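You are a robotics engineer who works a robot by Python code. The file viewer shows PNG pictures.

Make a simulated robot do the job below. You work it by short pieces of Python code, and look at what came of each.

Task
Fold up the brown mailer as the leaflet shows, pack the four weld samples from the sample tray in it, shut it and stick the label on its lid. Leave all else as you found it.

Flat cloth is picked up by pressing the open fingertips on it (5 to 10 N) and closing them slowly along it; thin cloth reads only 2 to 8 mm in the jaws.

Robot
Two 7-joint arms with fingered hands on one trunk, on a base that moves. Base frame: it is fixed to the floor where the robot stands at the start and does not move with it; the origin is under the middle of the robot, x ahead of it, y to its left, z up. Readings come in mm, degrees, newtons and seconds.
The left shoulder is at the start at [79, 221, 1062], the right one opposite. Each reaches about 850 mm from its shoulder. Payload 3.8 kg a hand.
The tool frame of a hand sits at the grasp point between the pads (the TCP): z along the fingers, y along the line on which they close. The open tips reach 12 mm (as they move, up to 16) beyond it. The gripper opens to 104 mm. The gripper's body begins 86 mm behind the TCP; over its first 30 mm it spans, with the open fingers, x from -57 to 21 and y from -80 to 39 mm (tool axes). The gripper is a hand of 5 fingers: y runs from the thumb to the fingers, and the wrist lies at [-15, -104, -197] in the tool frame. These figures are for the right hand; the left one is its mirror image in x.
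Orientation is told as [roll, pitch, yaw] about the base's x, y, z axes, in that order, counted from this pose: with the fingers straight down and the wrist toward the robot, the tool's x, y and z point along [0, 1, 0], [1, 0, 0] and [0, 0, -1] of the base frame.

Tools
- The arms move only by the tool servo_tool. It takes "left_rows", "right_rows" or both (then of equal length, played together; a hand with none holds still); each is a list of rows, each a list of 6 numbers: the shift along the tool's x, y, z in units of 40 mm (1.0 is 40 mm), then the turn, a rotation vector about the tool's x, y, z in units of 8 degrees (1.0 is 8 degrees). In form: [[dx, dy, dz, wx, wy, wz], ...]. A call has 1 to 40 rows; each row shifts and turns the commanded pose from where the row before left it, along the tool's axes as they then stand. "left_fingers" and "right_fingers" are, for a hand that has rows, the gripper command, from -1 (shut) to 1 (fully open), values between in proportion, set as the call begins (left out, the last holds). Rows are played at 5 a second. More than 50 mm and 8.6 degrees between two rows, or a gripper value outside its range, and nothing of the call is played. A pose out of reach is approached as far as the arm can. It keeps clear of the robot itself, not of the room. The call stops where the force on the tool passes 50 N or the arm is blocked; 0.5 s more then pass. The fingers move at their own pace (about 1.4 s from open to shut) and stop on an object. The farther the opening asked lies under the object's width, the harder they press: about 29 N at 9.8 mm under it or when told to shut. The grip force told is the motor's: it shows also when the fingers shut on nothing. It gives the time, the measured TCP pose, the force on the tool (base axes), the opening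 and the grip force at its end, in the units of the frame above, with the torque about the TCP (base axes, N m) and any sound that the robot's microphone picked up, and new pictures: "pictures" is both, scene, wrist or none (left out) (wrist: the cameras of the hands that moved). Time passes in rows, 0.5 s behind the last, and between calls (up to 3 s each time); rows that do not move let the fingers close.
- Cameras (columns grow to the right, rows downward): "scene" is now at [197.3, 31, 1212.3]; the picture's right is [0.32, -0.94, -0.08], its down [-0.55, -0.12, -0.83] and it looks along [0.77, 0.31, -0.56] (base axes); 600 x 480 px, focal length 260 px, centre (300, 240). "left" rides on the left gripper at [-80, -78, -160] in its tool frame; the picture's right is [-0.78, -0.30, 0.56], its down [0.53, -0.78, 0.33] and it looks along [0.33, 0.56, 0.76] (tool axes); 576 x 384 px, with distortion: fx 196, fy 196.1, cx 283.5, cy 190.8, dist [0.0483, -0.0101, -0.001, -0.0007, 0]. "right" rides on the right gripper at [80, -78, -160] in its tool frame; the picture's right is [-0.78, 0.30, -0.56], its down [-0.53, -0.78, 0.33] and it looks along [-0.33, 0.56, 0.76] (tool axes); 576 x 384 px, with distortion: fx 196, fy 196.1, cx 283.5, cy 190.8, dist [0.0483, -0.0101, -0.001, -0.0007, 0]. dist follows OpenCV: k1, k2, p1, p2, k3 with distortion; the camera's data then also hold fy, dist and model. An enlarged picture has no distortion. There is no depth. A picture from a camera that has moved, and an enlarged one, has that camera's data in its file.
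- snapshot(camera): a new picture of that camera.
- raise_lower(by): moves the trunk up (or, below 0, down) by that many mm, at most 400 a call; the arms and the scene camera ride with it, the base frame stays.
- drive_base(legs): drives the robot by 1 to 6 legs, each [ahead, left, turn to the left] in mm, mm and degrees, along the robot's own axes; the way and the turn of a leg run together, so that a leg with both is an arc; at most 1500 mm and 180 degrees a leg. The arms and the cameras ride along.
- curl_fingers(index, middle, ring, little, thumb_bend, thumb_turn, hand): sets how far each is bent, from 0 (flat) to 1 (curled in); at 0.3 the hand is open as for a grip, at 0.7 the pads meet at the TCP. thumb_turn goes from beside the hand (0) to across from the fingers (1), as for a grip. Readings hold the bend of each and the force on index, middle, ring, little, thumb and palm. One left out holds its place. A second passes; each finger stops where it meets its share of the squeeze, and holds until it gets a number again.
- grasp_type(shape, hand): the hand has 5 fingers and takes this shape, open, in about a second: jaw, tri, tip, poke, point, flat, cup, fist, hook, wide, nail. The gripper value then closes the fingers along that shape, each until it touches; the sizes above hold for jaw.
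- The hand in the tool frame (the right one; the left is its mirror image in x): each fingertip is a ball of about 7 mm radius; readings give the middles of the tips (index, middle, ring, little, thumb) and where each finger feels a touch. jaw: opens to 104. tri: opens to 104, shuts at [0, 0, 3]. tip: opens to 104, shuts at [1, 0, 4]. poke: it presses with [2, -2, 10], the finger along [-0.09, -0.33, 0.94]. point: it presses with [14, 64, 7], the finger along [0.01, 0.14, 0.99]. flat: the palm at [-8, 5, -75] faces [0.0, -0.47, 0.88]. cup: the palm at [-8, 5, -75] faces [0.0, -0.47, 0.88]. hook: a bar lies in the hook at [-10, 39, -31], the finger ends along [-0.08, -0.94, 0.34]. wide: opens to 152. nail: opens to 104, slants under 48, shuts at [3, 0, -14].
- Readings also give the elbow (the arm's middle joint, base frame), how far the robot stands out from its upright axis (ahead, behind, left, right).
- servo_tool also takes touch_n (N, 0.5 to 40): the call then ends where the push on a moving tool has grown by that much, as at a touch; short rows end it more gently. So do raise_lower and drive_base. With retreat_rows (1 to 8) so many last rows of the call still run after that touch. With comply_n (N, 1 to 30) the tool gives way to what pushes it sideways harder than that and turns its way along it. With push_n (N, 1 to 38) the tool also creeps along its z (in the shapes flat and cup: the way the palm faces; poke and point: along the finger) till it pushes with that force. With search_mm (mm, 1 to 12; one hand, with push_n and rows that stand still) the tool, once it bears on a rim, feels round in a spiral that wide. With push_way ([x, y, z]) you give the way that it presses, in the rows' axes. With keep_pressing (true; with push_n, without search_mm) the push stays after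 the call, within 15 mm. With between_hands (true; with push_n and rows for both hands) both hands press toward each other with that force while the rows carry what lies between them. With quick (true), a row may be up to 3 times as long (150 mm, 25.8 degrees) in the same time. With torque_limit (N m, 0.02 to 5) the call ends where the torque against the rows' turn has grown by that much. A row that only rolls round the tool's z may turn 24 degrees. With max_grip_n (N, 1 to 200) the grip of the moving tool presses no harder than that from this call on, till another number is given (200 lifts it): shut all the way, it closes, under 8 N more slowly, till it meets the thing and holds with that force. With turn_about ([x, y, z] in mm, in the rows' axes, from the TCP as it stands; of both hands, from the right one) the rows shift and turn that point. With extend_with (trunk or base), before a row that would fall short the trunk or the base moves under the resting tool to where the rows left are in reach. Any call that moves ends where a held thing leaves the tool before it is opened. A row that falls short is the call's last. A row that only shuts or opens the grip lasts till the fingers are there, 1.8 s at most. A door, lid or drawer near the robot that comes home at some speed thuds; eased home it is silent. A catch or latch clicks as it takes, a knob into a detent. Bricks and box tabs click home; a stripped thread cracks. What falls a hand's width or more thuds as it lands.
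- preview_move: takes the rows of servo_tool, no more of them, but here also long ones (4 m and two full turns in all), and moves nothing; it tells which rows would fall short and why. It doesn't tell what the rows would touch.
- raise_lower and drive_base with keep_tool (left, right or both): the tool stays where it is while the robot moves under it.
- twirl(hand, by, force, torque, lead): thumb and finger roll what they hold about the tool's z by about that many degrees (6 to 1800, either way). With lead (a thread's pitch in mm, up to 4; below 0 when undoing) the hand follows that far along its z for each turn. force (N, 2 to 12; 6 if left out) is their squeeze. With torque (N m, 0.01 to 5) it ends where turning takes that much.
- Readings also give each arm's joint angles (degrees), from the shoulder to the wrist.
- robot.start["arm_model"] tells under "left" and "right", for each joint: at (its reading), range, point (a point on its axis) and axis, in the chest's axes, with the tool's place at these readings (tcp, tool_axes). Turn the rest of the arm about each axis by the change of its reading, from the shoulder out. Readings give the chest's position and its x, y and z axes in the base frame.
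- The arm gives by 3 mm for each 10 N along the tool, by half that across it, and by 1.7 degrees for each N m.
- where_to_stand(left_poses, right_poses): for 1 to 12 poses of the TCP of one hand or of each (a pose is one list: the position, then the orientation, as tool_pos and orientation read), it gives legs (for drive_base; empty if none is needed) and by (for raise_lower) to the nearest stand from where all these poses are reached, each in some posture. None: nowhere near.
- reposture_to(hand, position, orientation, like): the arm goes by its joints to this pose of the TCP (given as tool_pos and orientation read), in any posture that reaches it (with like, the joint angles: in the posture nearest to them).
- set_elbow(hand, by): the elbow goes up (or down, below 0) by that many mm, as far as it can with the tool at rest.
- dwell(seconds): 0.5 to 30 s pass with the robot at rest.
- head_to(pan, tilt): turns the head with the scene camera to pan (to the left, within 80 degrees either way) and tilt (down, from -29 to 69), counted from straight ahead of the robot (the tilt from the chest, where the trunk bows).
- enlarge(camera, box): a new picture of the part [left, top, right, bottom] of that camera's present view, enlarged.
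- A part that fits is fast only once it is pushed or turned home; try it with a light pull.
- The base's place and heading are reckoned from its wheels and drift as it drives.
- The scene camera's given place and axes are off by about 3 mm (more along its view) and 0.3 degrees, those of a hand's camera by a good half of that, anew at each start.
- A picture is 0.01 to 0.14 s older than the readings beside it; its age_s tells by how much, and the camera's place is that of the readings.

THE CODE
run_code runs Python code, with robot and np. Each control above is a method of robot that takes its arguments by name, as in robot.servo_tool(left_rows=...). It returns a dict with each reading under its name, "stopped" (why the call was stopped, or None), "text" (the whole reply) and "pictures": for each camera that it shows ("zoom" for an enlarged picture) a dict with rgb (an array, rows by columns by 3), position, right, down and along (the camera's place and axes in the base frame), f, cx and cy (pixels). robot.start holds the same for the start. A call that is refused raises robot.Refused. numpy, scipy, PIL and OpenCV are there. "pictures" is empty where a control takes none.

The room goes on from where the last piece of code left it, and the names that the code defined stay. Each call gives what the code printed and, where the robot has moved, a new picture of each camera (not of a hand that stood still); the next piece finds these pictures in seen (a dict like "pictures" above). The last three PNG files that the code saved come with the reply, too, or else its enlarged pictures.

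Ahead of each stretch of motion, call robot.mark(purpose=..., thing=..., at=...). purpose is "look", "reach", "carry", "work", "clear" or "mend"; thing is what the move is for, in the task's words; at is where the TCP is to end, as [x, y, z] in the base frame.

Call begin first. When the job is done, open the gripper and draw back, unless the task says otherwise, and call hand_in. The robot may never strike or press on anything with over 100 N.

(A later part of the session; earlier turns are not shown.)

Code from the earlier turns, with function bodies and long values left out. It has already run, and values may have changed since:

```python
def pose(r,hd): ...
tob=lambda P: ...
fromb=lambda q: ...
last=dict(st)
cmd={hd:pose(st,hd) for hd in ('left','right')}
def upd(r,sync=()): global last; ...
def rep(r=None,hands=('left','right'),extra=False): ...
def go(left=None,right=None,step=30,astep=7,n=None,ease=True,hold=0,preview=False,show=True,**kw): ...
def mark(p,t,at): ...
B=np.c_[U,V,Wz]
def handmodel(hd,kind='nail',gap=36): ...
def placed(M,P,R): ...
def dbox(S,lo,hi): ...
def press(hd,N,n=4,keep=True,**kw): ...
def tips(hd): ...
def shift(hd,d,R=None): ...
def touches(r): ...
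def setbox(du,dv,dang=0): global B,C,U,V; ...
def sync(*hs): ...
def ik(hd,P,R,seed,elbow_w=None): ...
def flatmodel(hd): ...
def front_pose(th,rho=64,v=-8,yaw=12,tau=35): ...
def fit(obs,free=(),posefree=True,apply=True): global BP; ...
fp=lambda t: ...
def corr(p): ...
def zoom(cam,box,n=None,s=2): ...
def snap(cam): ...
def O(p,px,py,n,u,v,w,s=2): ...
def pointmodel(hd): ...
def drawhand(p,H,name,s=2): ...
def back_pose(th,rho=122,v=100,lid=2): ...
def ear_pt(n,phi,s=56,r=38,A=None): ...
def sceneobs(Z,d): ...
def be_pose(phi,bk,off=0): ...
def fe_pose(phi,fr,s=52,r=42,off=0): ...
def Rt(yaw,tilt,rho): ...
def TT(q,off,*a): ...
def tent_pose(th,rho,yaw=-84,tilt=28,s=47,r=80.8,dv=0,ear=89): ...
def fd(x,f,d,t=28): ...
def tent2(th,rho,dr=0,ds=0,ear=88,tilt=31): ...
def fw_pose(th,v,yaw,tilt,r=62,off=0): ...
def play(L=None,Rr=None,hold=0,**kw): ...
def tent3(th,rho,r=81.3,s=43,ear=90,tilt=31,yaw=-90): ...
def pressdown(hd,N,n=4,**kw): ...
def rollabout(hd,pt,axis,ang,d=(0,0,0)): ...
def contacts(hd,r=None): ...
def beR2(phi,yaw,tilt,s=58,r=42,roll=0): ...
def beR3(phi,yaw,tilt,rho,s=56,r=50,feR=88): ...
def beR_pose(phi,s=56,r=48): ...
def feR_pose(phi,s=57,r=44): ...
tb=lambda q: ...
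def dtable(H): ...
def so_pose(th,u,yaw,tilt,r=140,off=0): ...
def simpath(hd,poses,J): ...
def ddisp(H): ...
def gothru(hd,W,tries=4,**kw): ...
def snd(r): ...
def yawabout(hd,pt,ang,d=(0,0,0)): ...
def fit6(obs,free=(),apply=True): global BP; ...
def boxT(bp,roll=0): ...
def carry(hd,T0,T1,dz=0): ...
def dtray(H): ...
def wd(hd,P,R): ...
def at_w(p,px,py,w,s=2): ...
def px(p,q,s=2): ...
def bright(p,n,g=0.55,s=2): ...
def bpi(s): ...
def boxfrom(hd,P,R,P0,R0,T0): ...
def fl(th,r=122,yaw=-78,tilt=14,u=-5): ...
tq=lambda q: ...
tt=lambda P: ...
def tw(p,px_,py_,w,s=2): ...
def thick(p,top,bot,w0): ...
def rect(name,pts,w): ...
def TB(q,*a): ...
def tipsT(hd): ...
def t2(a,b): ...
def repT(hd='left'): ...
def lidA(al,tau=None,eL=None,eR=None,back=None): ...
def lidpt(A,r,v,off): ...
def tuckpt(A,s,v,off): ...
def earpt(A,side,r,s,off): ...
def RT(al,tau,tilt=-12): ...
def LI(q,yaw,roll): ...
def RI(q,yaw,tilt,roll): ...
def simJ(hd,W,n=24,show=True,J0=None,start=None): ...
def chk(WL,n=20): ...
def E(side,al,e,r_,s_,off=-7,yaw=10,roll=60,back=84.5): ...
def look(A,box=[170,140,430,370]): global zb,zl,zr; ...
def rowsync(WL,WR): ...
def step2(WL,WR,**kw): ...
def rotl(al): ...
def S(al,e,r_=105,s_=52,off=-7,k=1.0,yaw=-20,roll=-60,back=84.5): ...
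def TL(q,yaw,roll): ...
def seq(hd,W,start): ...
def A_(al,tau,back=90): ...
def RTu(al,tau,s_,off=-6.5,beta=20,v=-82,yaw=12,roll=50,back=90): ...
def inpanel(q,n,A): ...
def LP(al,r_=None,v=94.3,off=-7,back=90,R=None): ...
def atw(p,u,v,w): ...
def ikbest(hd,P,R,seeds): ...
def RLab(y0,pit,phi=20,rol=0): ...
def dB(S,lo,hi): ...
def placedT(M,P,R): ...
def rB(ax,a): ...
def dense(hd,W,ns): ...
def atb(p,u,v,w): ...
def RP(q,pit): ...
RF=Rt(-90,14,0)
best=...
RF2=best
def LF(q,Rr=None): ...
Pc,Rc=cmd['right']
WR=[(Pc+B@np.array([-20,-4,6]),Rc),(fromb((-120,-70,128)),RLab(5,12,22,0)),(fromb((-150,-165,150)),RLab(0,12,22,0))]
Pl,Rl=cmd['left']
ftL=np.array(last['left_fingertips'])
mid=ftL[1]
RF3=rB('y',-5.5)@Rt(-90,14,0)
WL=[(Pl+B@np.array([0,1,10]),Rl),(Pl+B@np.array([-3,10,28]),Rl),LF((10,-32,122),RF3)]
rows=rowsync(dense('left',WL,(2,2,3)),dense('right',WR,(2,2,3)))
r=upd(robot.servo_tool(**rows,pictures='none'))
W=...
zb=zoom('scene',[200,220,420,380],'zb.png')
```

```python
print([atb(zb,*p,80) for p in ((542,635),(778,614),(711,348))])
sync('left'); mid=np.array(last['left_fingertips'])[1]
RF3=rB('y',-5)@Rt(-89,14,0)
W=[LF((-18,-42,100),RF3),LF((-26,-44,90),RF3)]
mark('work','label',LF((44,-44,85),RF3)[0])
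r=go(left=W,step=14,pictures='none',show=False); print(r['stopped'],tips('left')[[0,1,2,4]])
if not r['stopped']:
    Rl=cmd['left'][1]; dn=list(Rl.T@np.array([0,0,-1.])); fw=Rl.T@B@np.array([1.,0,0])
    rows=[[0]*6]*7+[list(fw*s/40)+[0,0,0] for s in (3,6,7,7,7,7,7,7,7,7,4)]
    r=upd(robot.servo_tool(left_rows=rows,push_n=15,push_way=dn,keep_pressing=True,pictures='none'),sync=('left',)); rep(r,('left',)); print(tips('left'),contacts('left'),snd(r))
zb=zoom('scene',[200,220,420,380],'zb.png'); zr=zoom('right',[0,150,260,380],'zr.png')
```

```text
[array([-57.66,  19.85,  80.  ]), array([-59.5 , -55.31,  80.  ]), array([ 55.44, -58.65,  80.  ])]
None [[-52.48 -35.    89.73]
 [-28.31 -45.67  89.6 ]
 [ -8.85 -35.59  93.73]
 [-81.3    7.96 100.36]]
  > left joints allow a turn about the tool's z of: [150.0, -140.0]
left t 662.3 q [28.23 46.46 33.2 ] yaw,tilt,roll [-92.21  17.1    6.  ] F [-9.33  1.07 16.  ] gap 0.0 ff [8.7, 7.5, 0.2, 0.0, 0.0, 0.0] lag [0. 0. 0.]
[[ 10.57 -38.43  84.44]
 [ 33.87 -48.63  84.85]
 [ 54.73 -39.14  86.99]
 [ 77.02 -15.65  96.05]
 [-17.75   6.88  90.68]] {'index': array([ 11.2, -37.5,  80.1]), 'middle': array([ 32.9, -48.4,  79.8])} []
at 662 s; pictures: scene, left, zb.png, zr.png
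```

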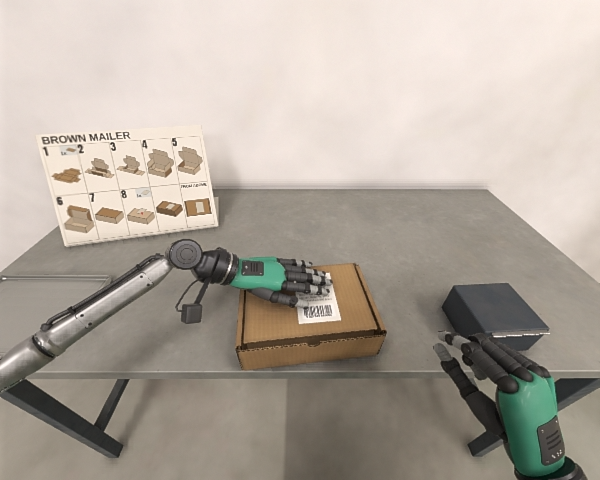

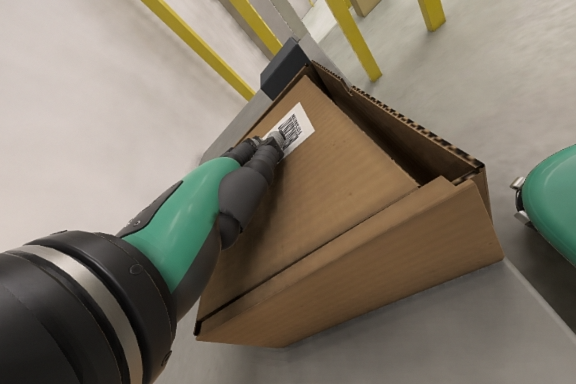

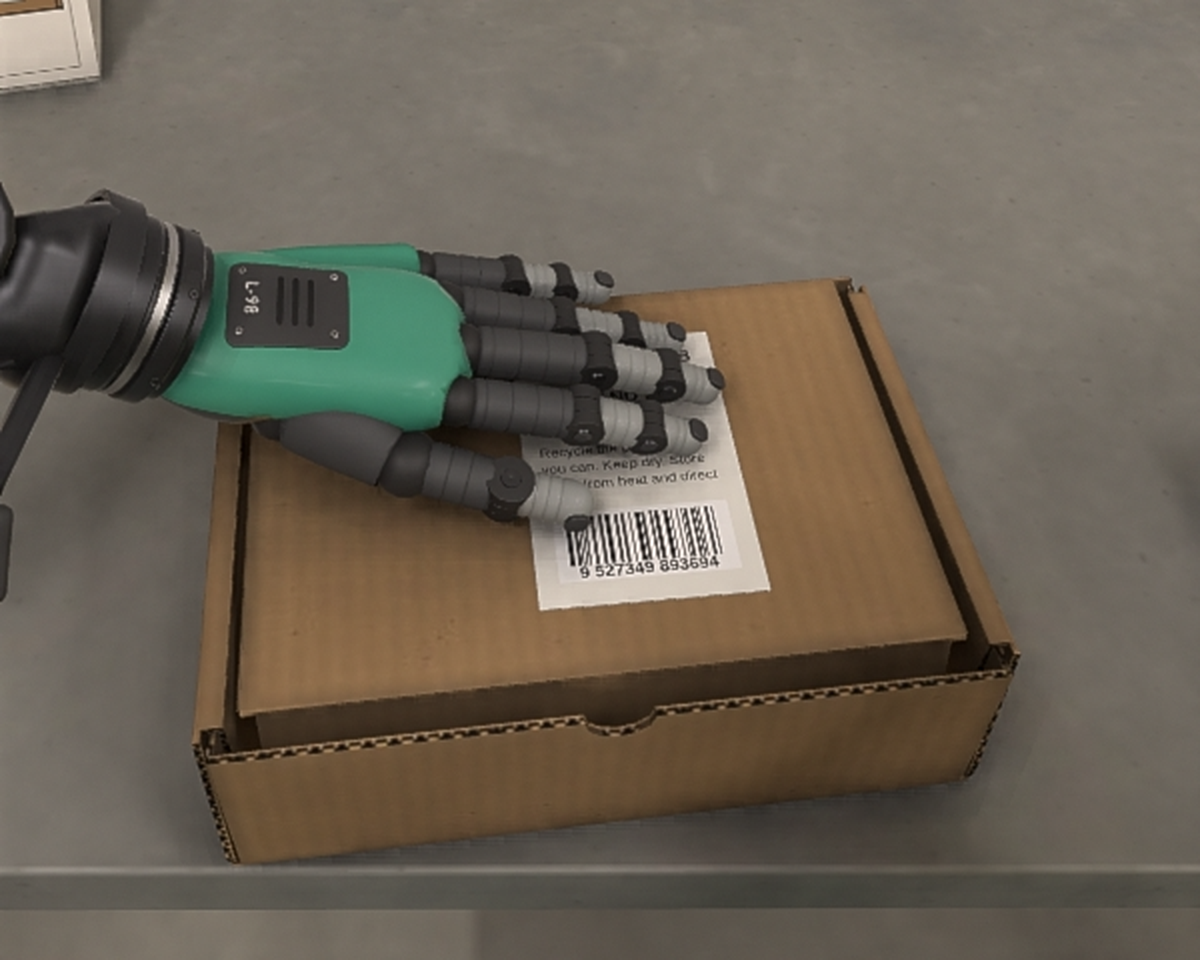

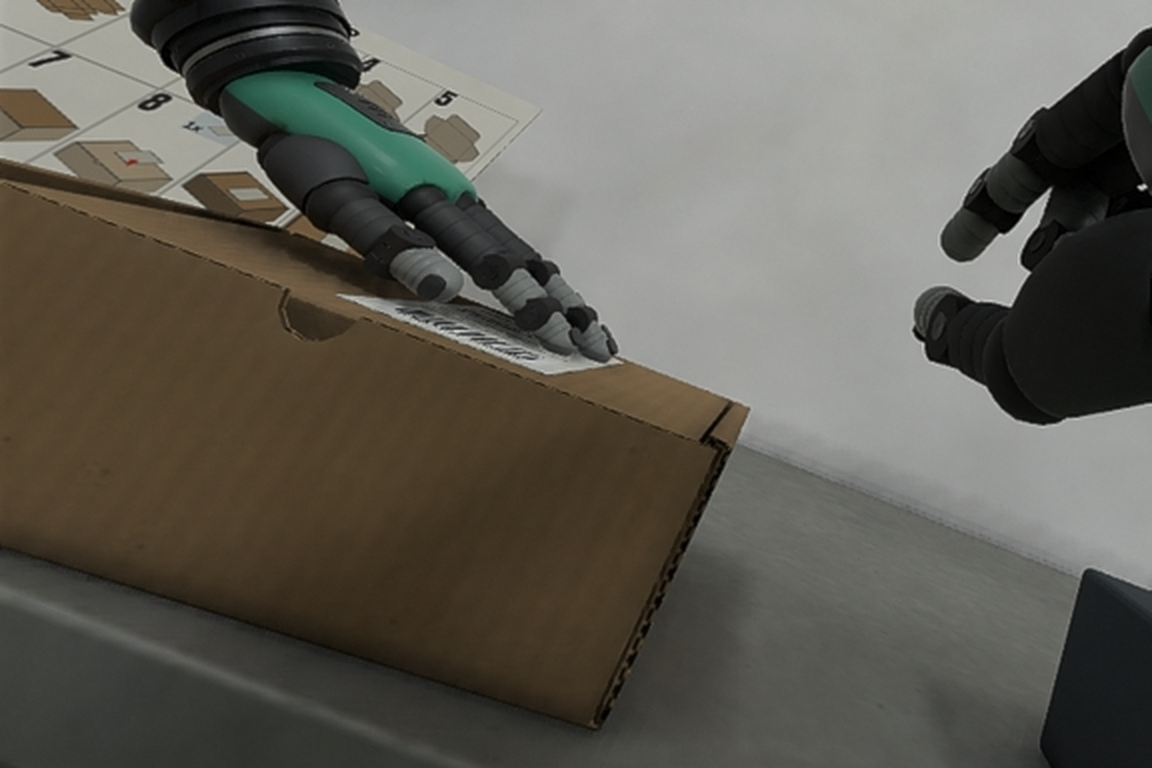

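```python
print([atb(zb,*p,80) for p in ((239,714),(967,637),(834,281))])
Rl=cmd['left'][1]; dn=list(Rl.T@np.array([0,0,-1.]))
st=[(-3,2),(-6,5),(-5,8),(-5,9),(-5,8),(-6,5),(-7,1),(-7,0),(-7,0),(-7,0),(-6,0),(-4,0)]
rows=[list(Rl.T@B@np.array([a,b,0.])/40)+[0,0,0] for a,b in st]
mark('work','label',cmd['left'][0]+B@np.r_[np.sum(st,0),0])
r=upd(robot.servo_tool(left_rows=rows,push_n=14,push_way=dn,keep_pressing=True,pictures='none'),sync=('left',)); rep(r,('left',)); print(tips('left'),contacts('left'),snd(r))
zb=zoom('scene',[200,220,420,380],'zb.png'); zr=zoom('right',[0,150,260,380],'zr.png')
```

```text
[array([-74.13, 113.25,  80.  ]), array([ -76.16, -112.17,   80.  ]), array([  84.56, -115.67,   80.  ])]
  > left joints allow a turn about the tool's z of: [170.0, -130.0]
left t 665.2 q [-31.79  86.11  35.8 ] yaw,tilt,roll [-89.21  16.4    5.  ] F [ 5.37  0.97 11.8 ] gap 0.0 ff [5.2, 6.6, 0.0, 0.0, 0.1, 0.0] lag [0. 0. 0.]
[[-45.67   0.94  84.65]
 [-24.28  -9.25  83.4 ]
 [  0.15   0.27  89.42]
 [ 20.93  25.63  97.05]
 [-74.87  43.7   93.51]] {'index': array([-44.6,   0.7,  79.9]), 'middle': array([-23.6,  -9.1,  79.9])} []
at 665 s; pictures: scene, left, zb.png, zr.png
```

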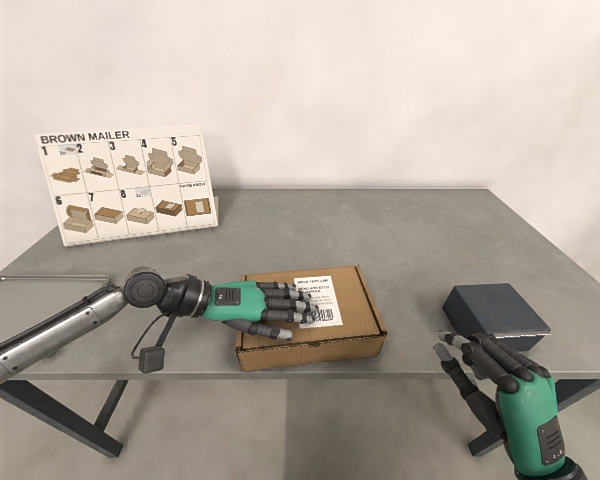

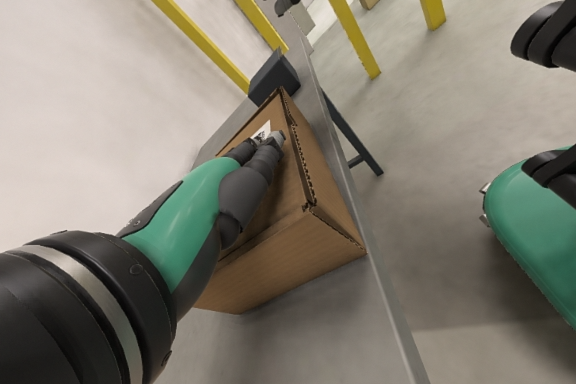

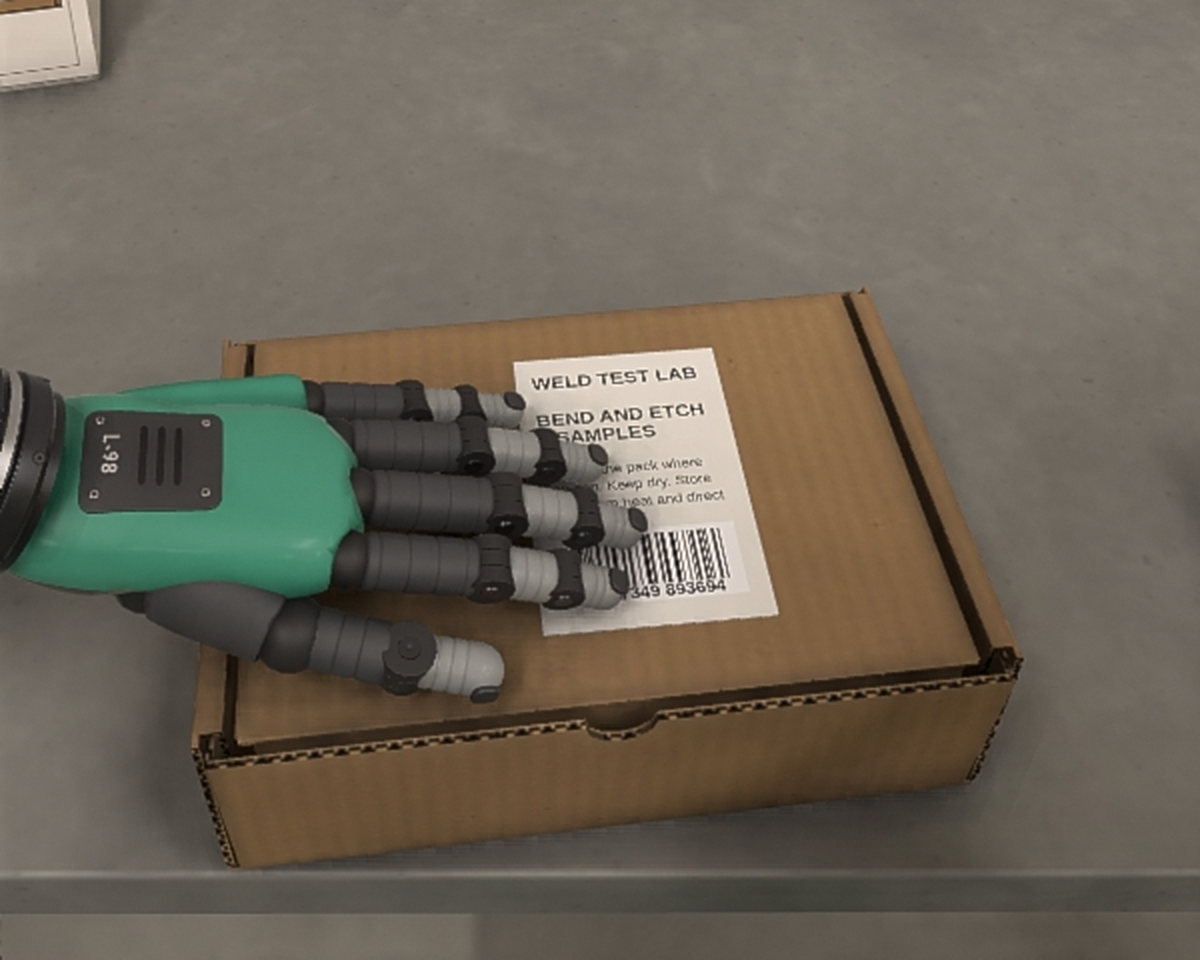

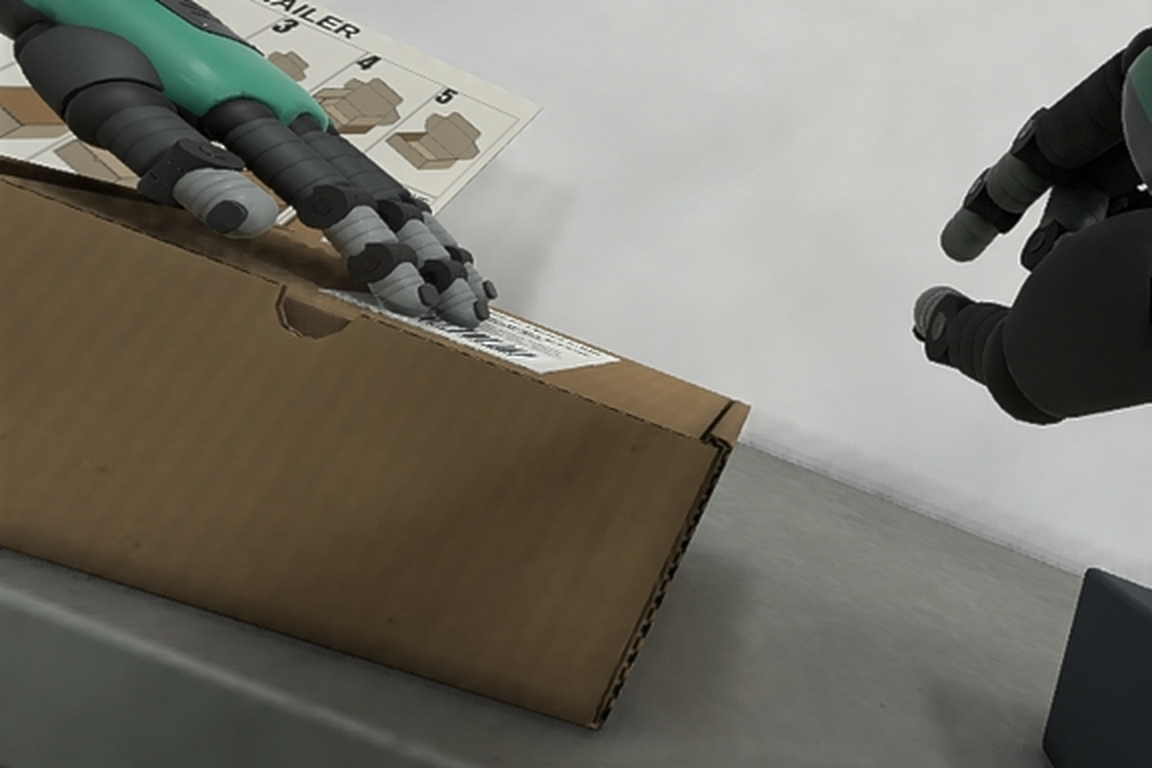

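```python
zl=zoom('left',[260,140,410,280],'zl.png'); zr=zoom('right',[120,240,230,380],'zr.png'); zb=zoom('scene',[225,330,275,375],'zb.png')
```

```text
at 665 s; pictures: zl.png, zr.png, zb.png
```

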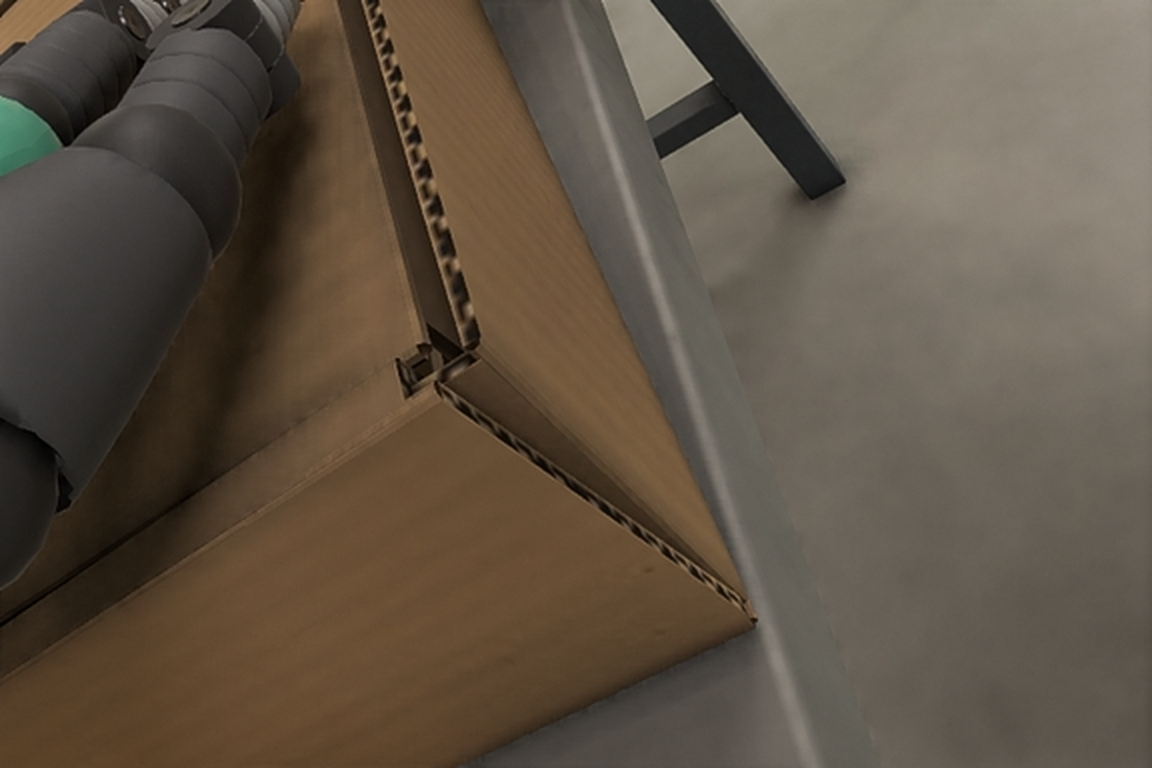

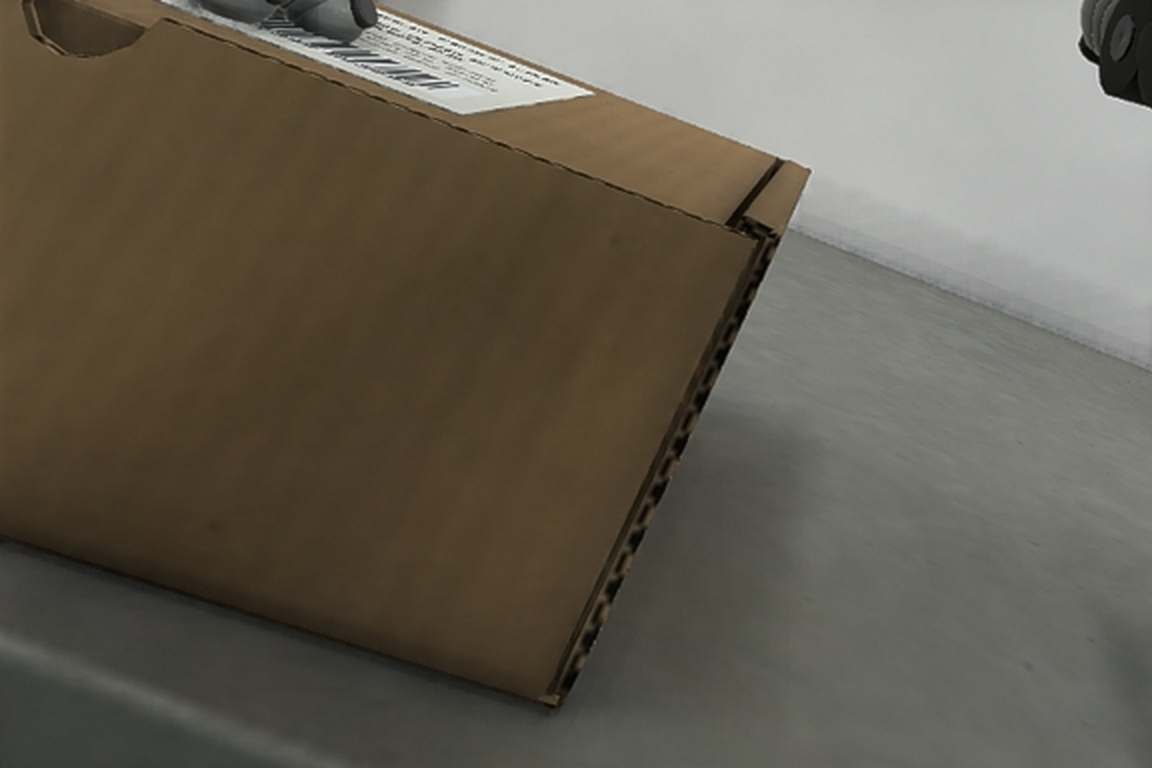

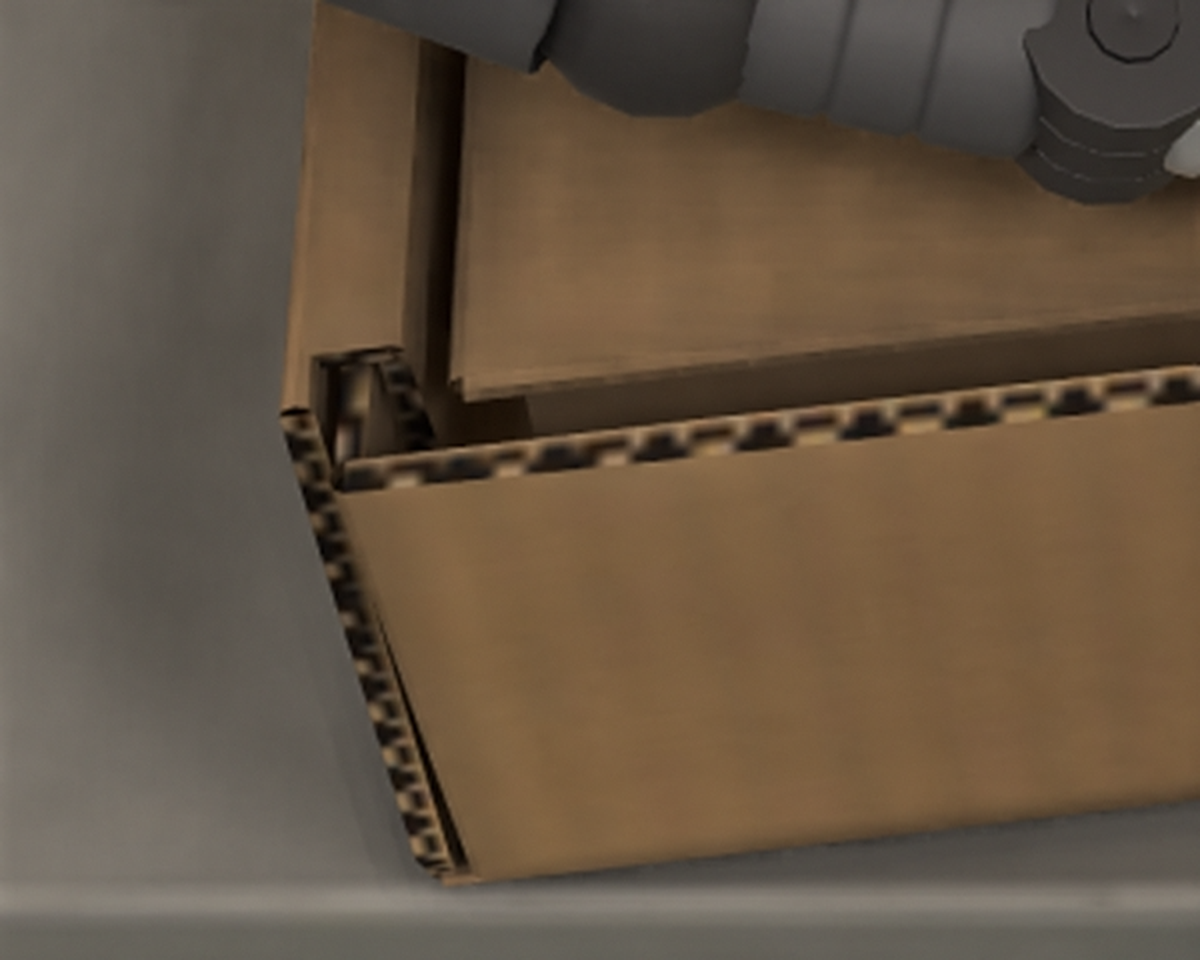

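```python
ftR=np.array(last['right_fingertips']); iR=ftR[0]
Rw=RLab(6.9,15,22,0)
def RI(q): return (fromb(q)-Rw@iR,Rw)
W=[RI((-138,-90,105)),RI((-122,-15,64)),RI((-102,-3,58))]
M2=handmodel('right','tip',10)
for w in W+[RI((-65,-3,58))]:
    H=placed(M2,*w); Ht=placedT(M2,*w)
    print(tob(w[0]).round(1),min((round(float(dB(S,(-88,-128,0),(83,128,81))),1),k) for k,S in H.items()),min((round(float(dB(S,(-200,-900,-40),(600,900,0))),1),k) for k,S in Ht.items()),wd('right',*w))
r=go(right=W,preview=True,step=28)
if r['text'].startswith('every'):
    mark('work','brown mailer',RI((-90,-3,58))[0])
    r=go(right=W,step=28,pictures='none')
    if not r['stopped']:
        r=go(right=[RI((-86,-3,58))],n=6,ease=False,touch_n=6,pictures='none'); print(tips('right')[[0,4]],contacts('right'),snd(r)); rep(r,('left',))
    zl=zoom('left',[260,140,410,280],'zl.png'); zb=zoom('scene',[200,220,420,380],'zb.png')
```

```text
[-143.6  -91.9   94. ] (48.6, 'index') (82.0, 'thumb') 310
[-127.6  -16.9   53. ] (27.2, 'index') (42.8, 'thumb') 356
[-107.6   -4.9   47. ] (7.2, 'index') (29.1, 'thumb') 370
[-70.6  -4.9  47. ] (-8.6, 'thumb') (27.4, 'thumb') 385
9 rows: every row is in reach
right fingertips at the last pose, as now bent (base frame): [[490.0, 277.0, 857.0], [453.0, 235.0, 853.0], [457.0, 217.0, 850.0], [460.0, 204.0, 850.0], [483.0, 273.0, 833.0]]
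  > right joints allow a turn about the tool's z of: [30.0, -100.0]
right t 667.5 q [-106.16   -5.54   47.3 ] yaw,tilt,roll [-0.71 75.1  22.5 ] F [ 0.41 -0.03  0.6 ] gap 10.6 ff [0.0, 0.0, 0.1, 0.1, 0.1, 0.1] lag [-1.46  0.64 -0.32]
STOPPED stopped in row 5 (right hand): the force on the tool changed by as much as was asked; the commanded pose now lies on the row's line, as far along as the tool got
  > right joints allow a turn about the tool's z of: [30.0, -100.0]
  > stopped in row 5 (right hand): the force on the tool changed by as much as was asked; the commanded pose now lies on the row's line, as far along as the tool got
right t 669.0 q [-100.12   -5.11   46.2 ] yaw,tilt,roll [-0.41 74.9  22.2 ] F [-2.94 -0.61 -0.7 ] gap 8.1 ff [2.7, 0.0, 0.1, 0.1, 0.0, 0.0] lag [0. 0. 0.]
[[ -94.36   -3.14   55.73]
 [-100.75   -3.8    32.6 ]] {'index': array([-85.7,  -5.6,  54.1])} []
STOPPED stopped in row 5 (right hand): the force on the tool changed by as much as was asked; the commanded pose now lies on the row's line, as far along as the tool got
  > right joints allow a turn about the tool's z of: [30.0, -100.0]
  > stopped in row 5 (right hand): the force on the tool changed by as much as was asked; the commanded pose now lies on the row's line, as far along as the tool got
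left t 669.0 q [-33.49  85.09  31.4 ] yaw,tilt,roll [-89.51  16.8    5.2 ] F [ 3.09  3.3  14.4 ] gap 0.0 ff [6.9, 6.7, 0.0, 0.0, 0.1, 0.0] lag [1.7  1.02 4.4 ]
at 669 s; pictures: scene, right, zl.png, zb.png
```

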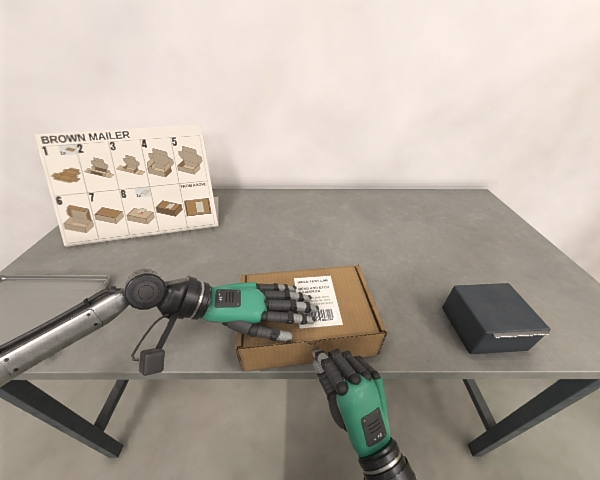

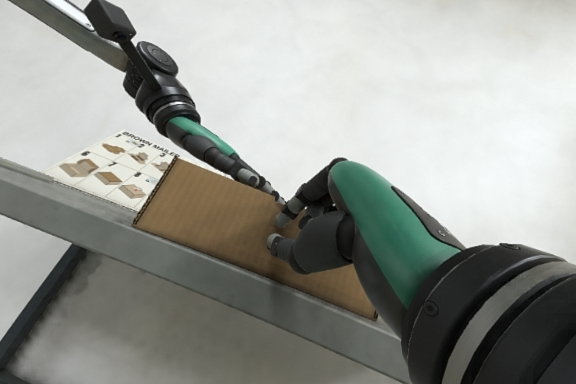

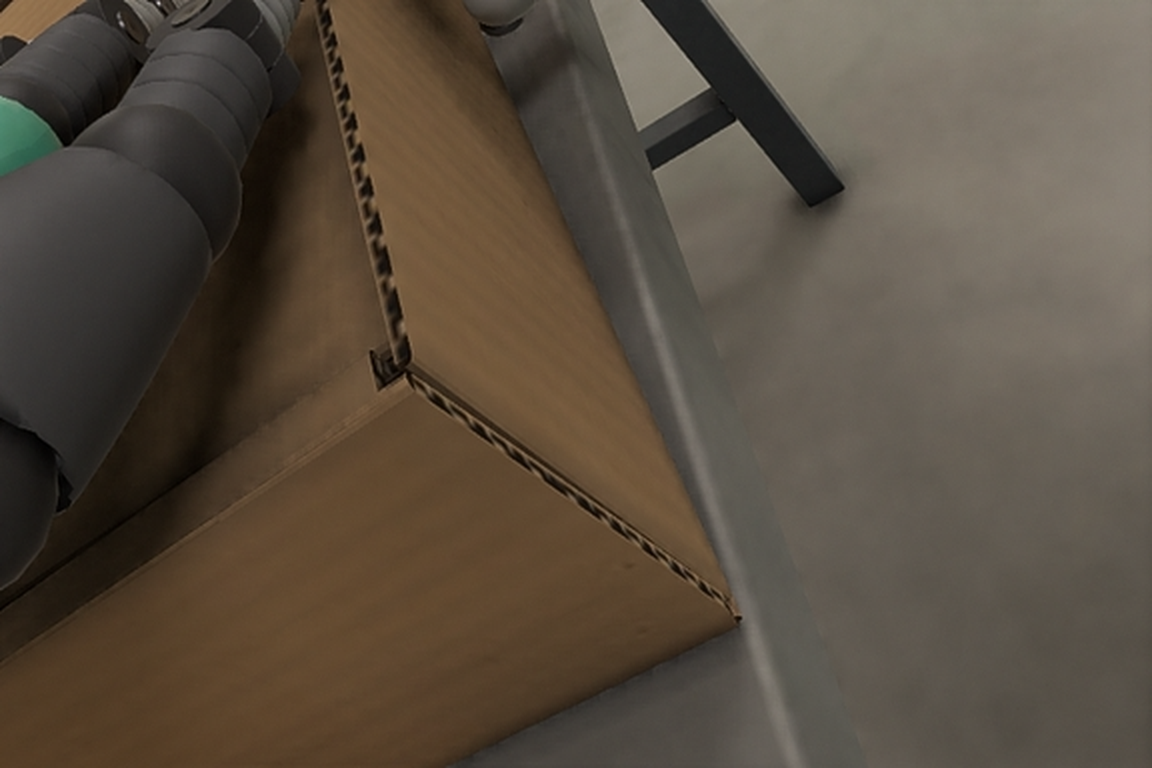

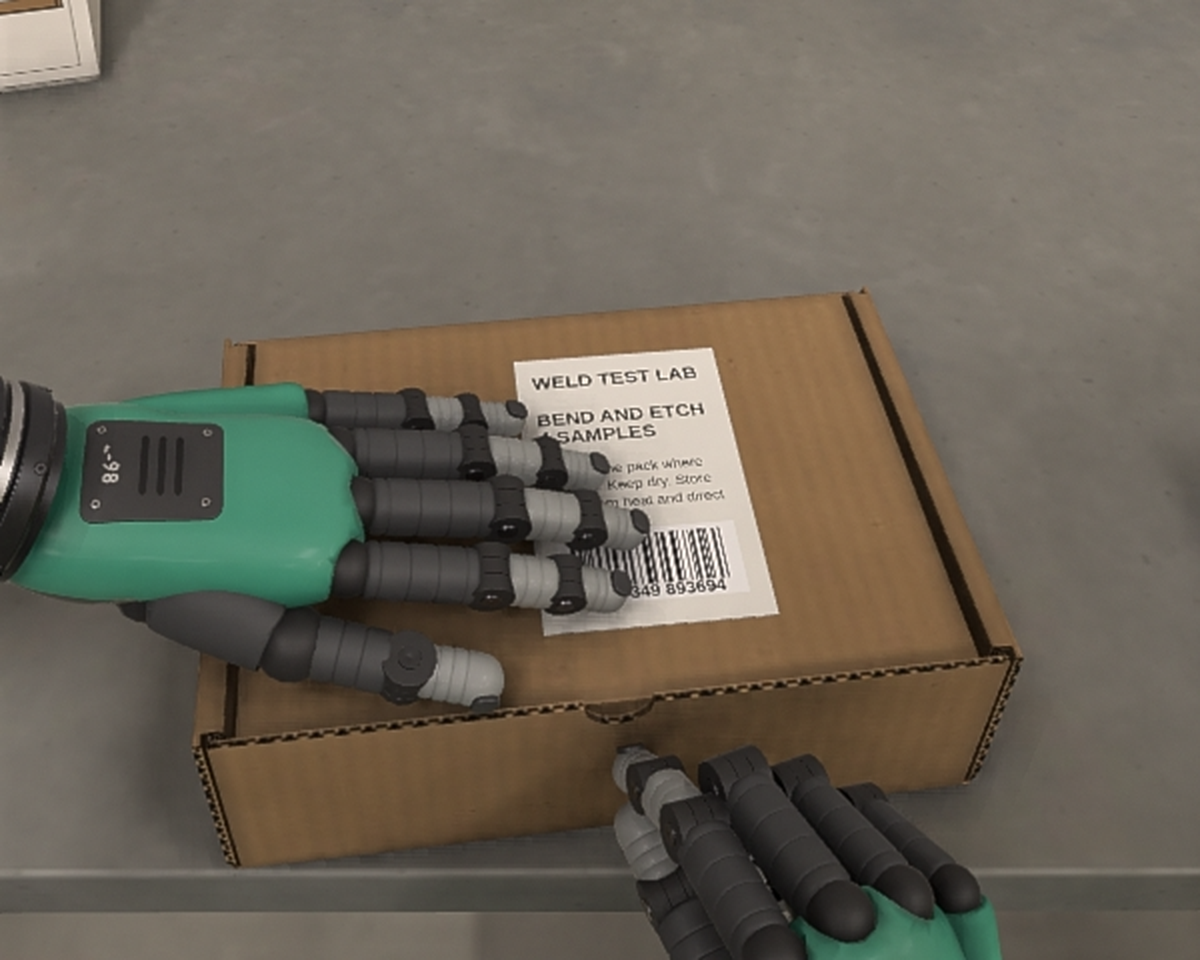

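```python
sync('left','right'); Pl,Rl=cmd['left']; Pc,Rc=cmd['right']
WL=[(Pl+B@np.array([0,0,14]),Rl),(Pl+B@np.array([0,6,45]),Rl)]
WR=[(Pc+B@np.array([-3,0,0]),Rc),(Pc+B@np.array([-22,-4,8]),Rc)]
mark('clear','brown mailer',WR[-1][0])
rows=rowsync(dense('left',WL,(2,2)),dense('right',WR,(2,2)))
r=upd(robot.servo_tool(**rows,pictures='none')); sync('left','right'); rep(r); print(tips('left')[[0,1,4]],snd(r))
zb=zoom('scene',[200,220,420,380],'zb.png'); zl=zoom('left',[260,140,410,280],'zl.png')
```

```text
> left joints allow a turn about the tool's z of: [170.0, -120.0]
  > right joints allow a turn about the tool's z of: [30.0, -100.0]
left t 670.9 q [-36.95  88.33  67.8 ] yaw,tilt,roll [-90.41  13.9    5.1 ] F [ 0.54 -0.28 -0.6 ] gap 96.0 ff [0.0, 0.0, 0.1, 0.0, 0.1, 0.0] lag [0. 0. 0.]
right t 670.9 q [-120.71  -11.07   53.2 ] yaw,tilt,roll [-0.51 74.9  22.4 ] F [ 0.07 -0.76  0.  ] gap 8.7 ff [0.0, 0.0, 0.0, 0.0, 0.1, 0.0] lag [0. 0. 0.]
[[-51.25   0.79 112.85]
 [-28.17 -10.02 113.58]
 [-81.01  44.34 123.56]] []
at 671 s; pictures: scene, right, left, zb.png, zl.png
```

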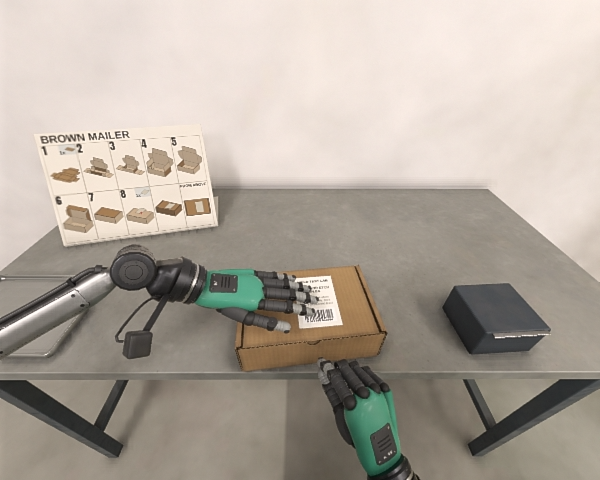

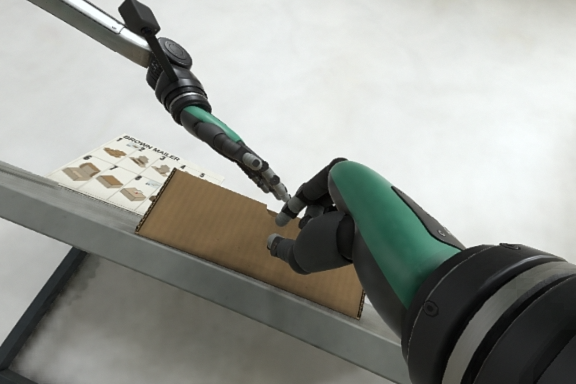

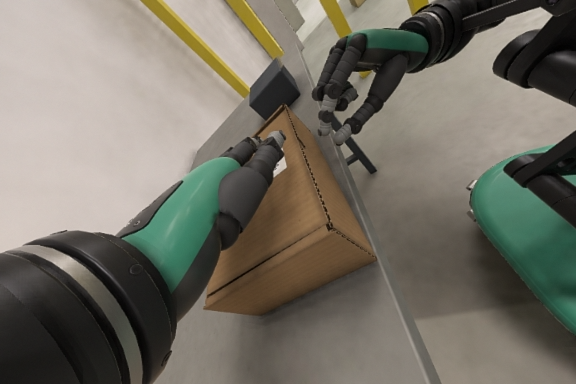

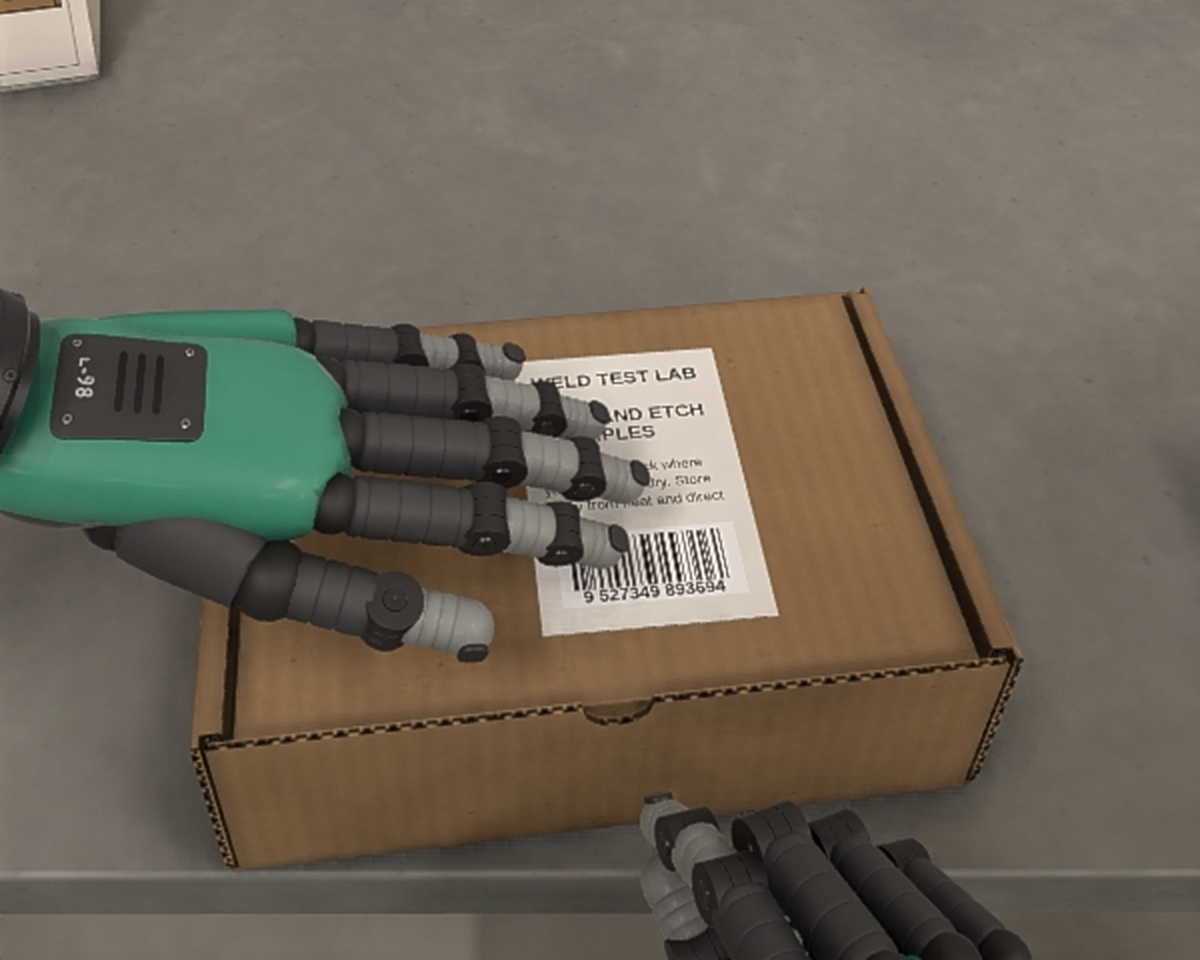

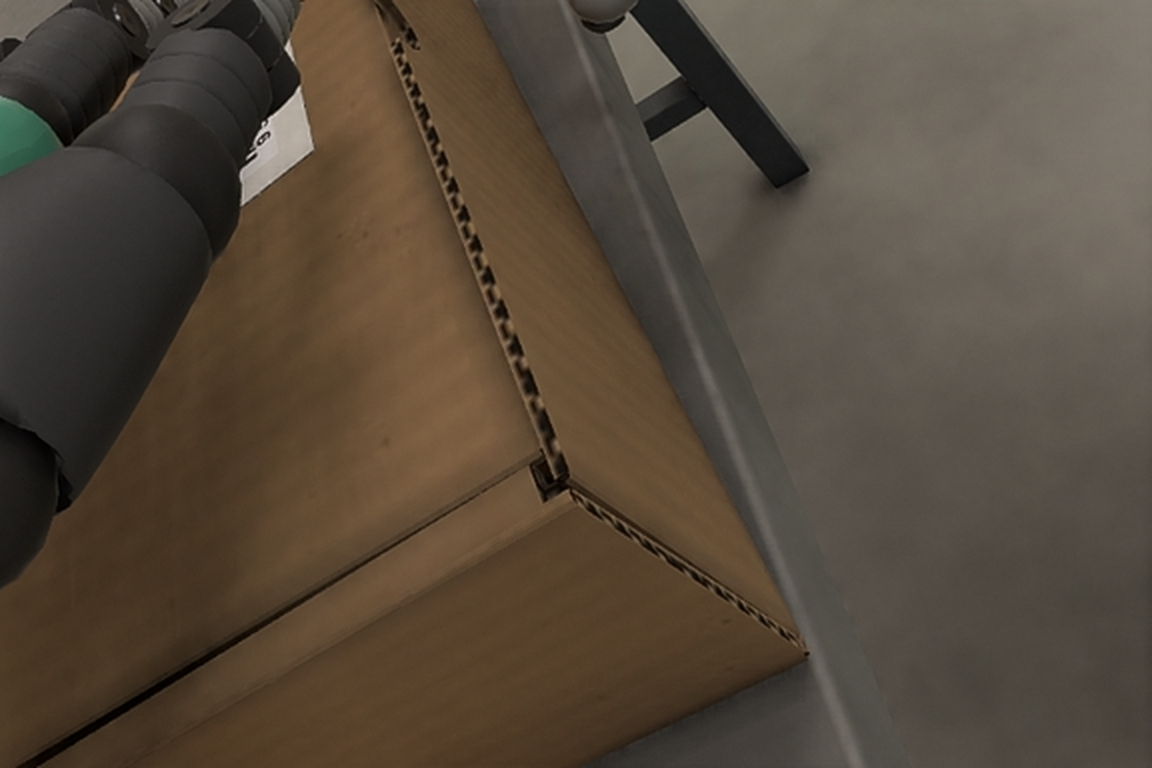

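```python
Pl,Rl=cmd['left']; Pc,Rc=cmd['right']
WL=[(Pl+B@np.array([-5,60,45]),Rl),(Pl+B@np.array([-15,190,85]),rB('z',15)@Rl)]
WR=[(Pc+B@np.array([-25,-35,40]),Rc),(tq((-245,-215,150)),RLab(0,5,22,0))]
print(wd('left',*WL[-1]),wd('right',*WR[-1]))
r=go(left=WL,right=WR,preview=True,step=30)
if r['text'].startswith('every'):
    mark('clear','brown mailer',WR[-1][0])
    r=go(left=WL,right=WR,step=30,right_fingers=1,left_fingers=1,pictures='none'); print(snd(r))
zb=zoom('scene',[200,220,420,380],'zb.png'); zt=zoom('scene',[0,230,170,380],'zt.png'); zr=zoom('right',[0,130,280,384],'zr.png')
```

```text
319 294
9 rows: every row is in reach
left fingertips at the last pose, as now bent (base frame): [[484.0, 480.0, 998.0], [509.0, 484.0, 998.0], [522.0, 504.0, 1002.0], [526.0, 536.0, 1012.0], [435.0, 501.0, 1008.0]]
right fingertips at the last pose, as now bent (base frame): [[487.0, 96.0, 963.0], [448.0, 60.0, 951.0], [450.0, 41.0, 948.0], [451.0, 27.0, 947.0], [485.0, 94.0, 938.0]]
  > left joints allow a turn about the tool's z of: [160.0, -40.0]
  > right joints allow a turn about the tool's z of: [40.0, -90.0]
left t 673.1 q [-49.72 282.45 154.6 ] yaw,tilt,roll [-75.51  14.1    5.5 ] F [-0.22 -0.03 -0.4 ] gap 96.0 ff [0.2, 0.0, 0.0, 0.0, 0.0, 0.1] lag [-2.23 -4.12 -1.8 ]
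right t 673.1 q [-162.32 -175.29  150.8 ] yaw,tilt,roll [-3.21 84.9  18.1 ] F [-0.38 -0.51 -0.3 ] gap 97.3 ff [0.0, 0.0, 0.1, 0.1, 0.1, 0.0] lag [-2.02 -2.08 -0.8 ]
[]
at 675 s; pictures: scene, right, left, zb.png, zt.png, zr.png
```

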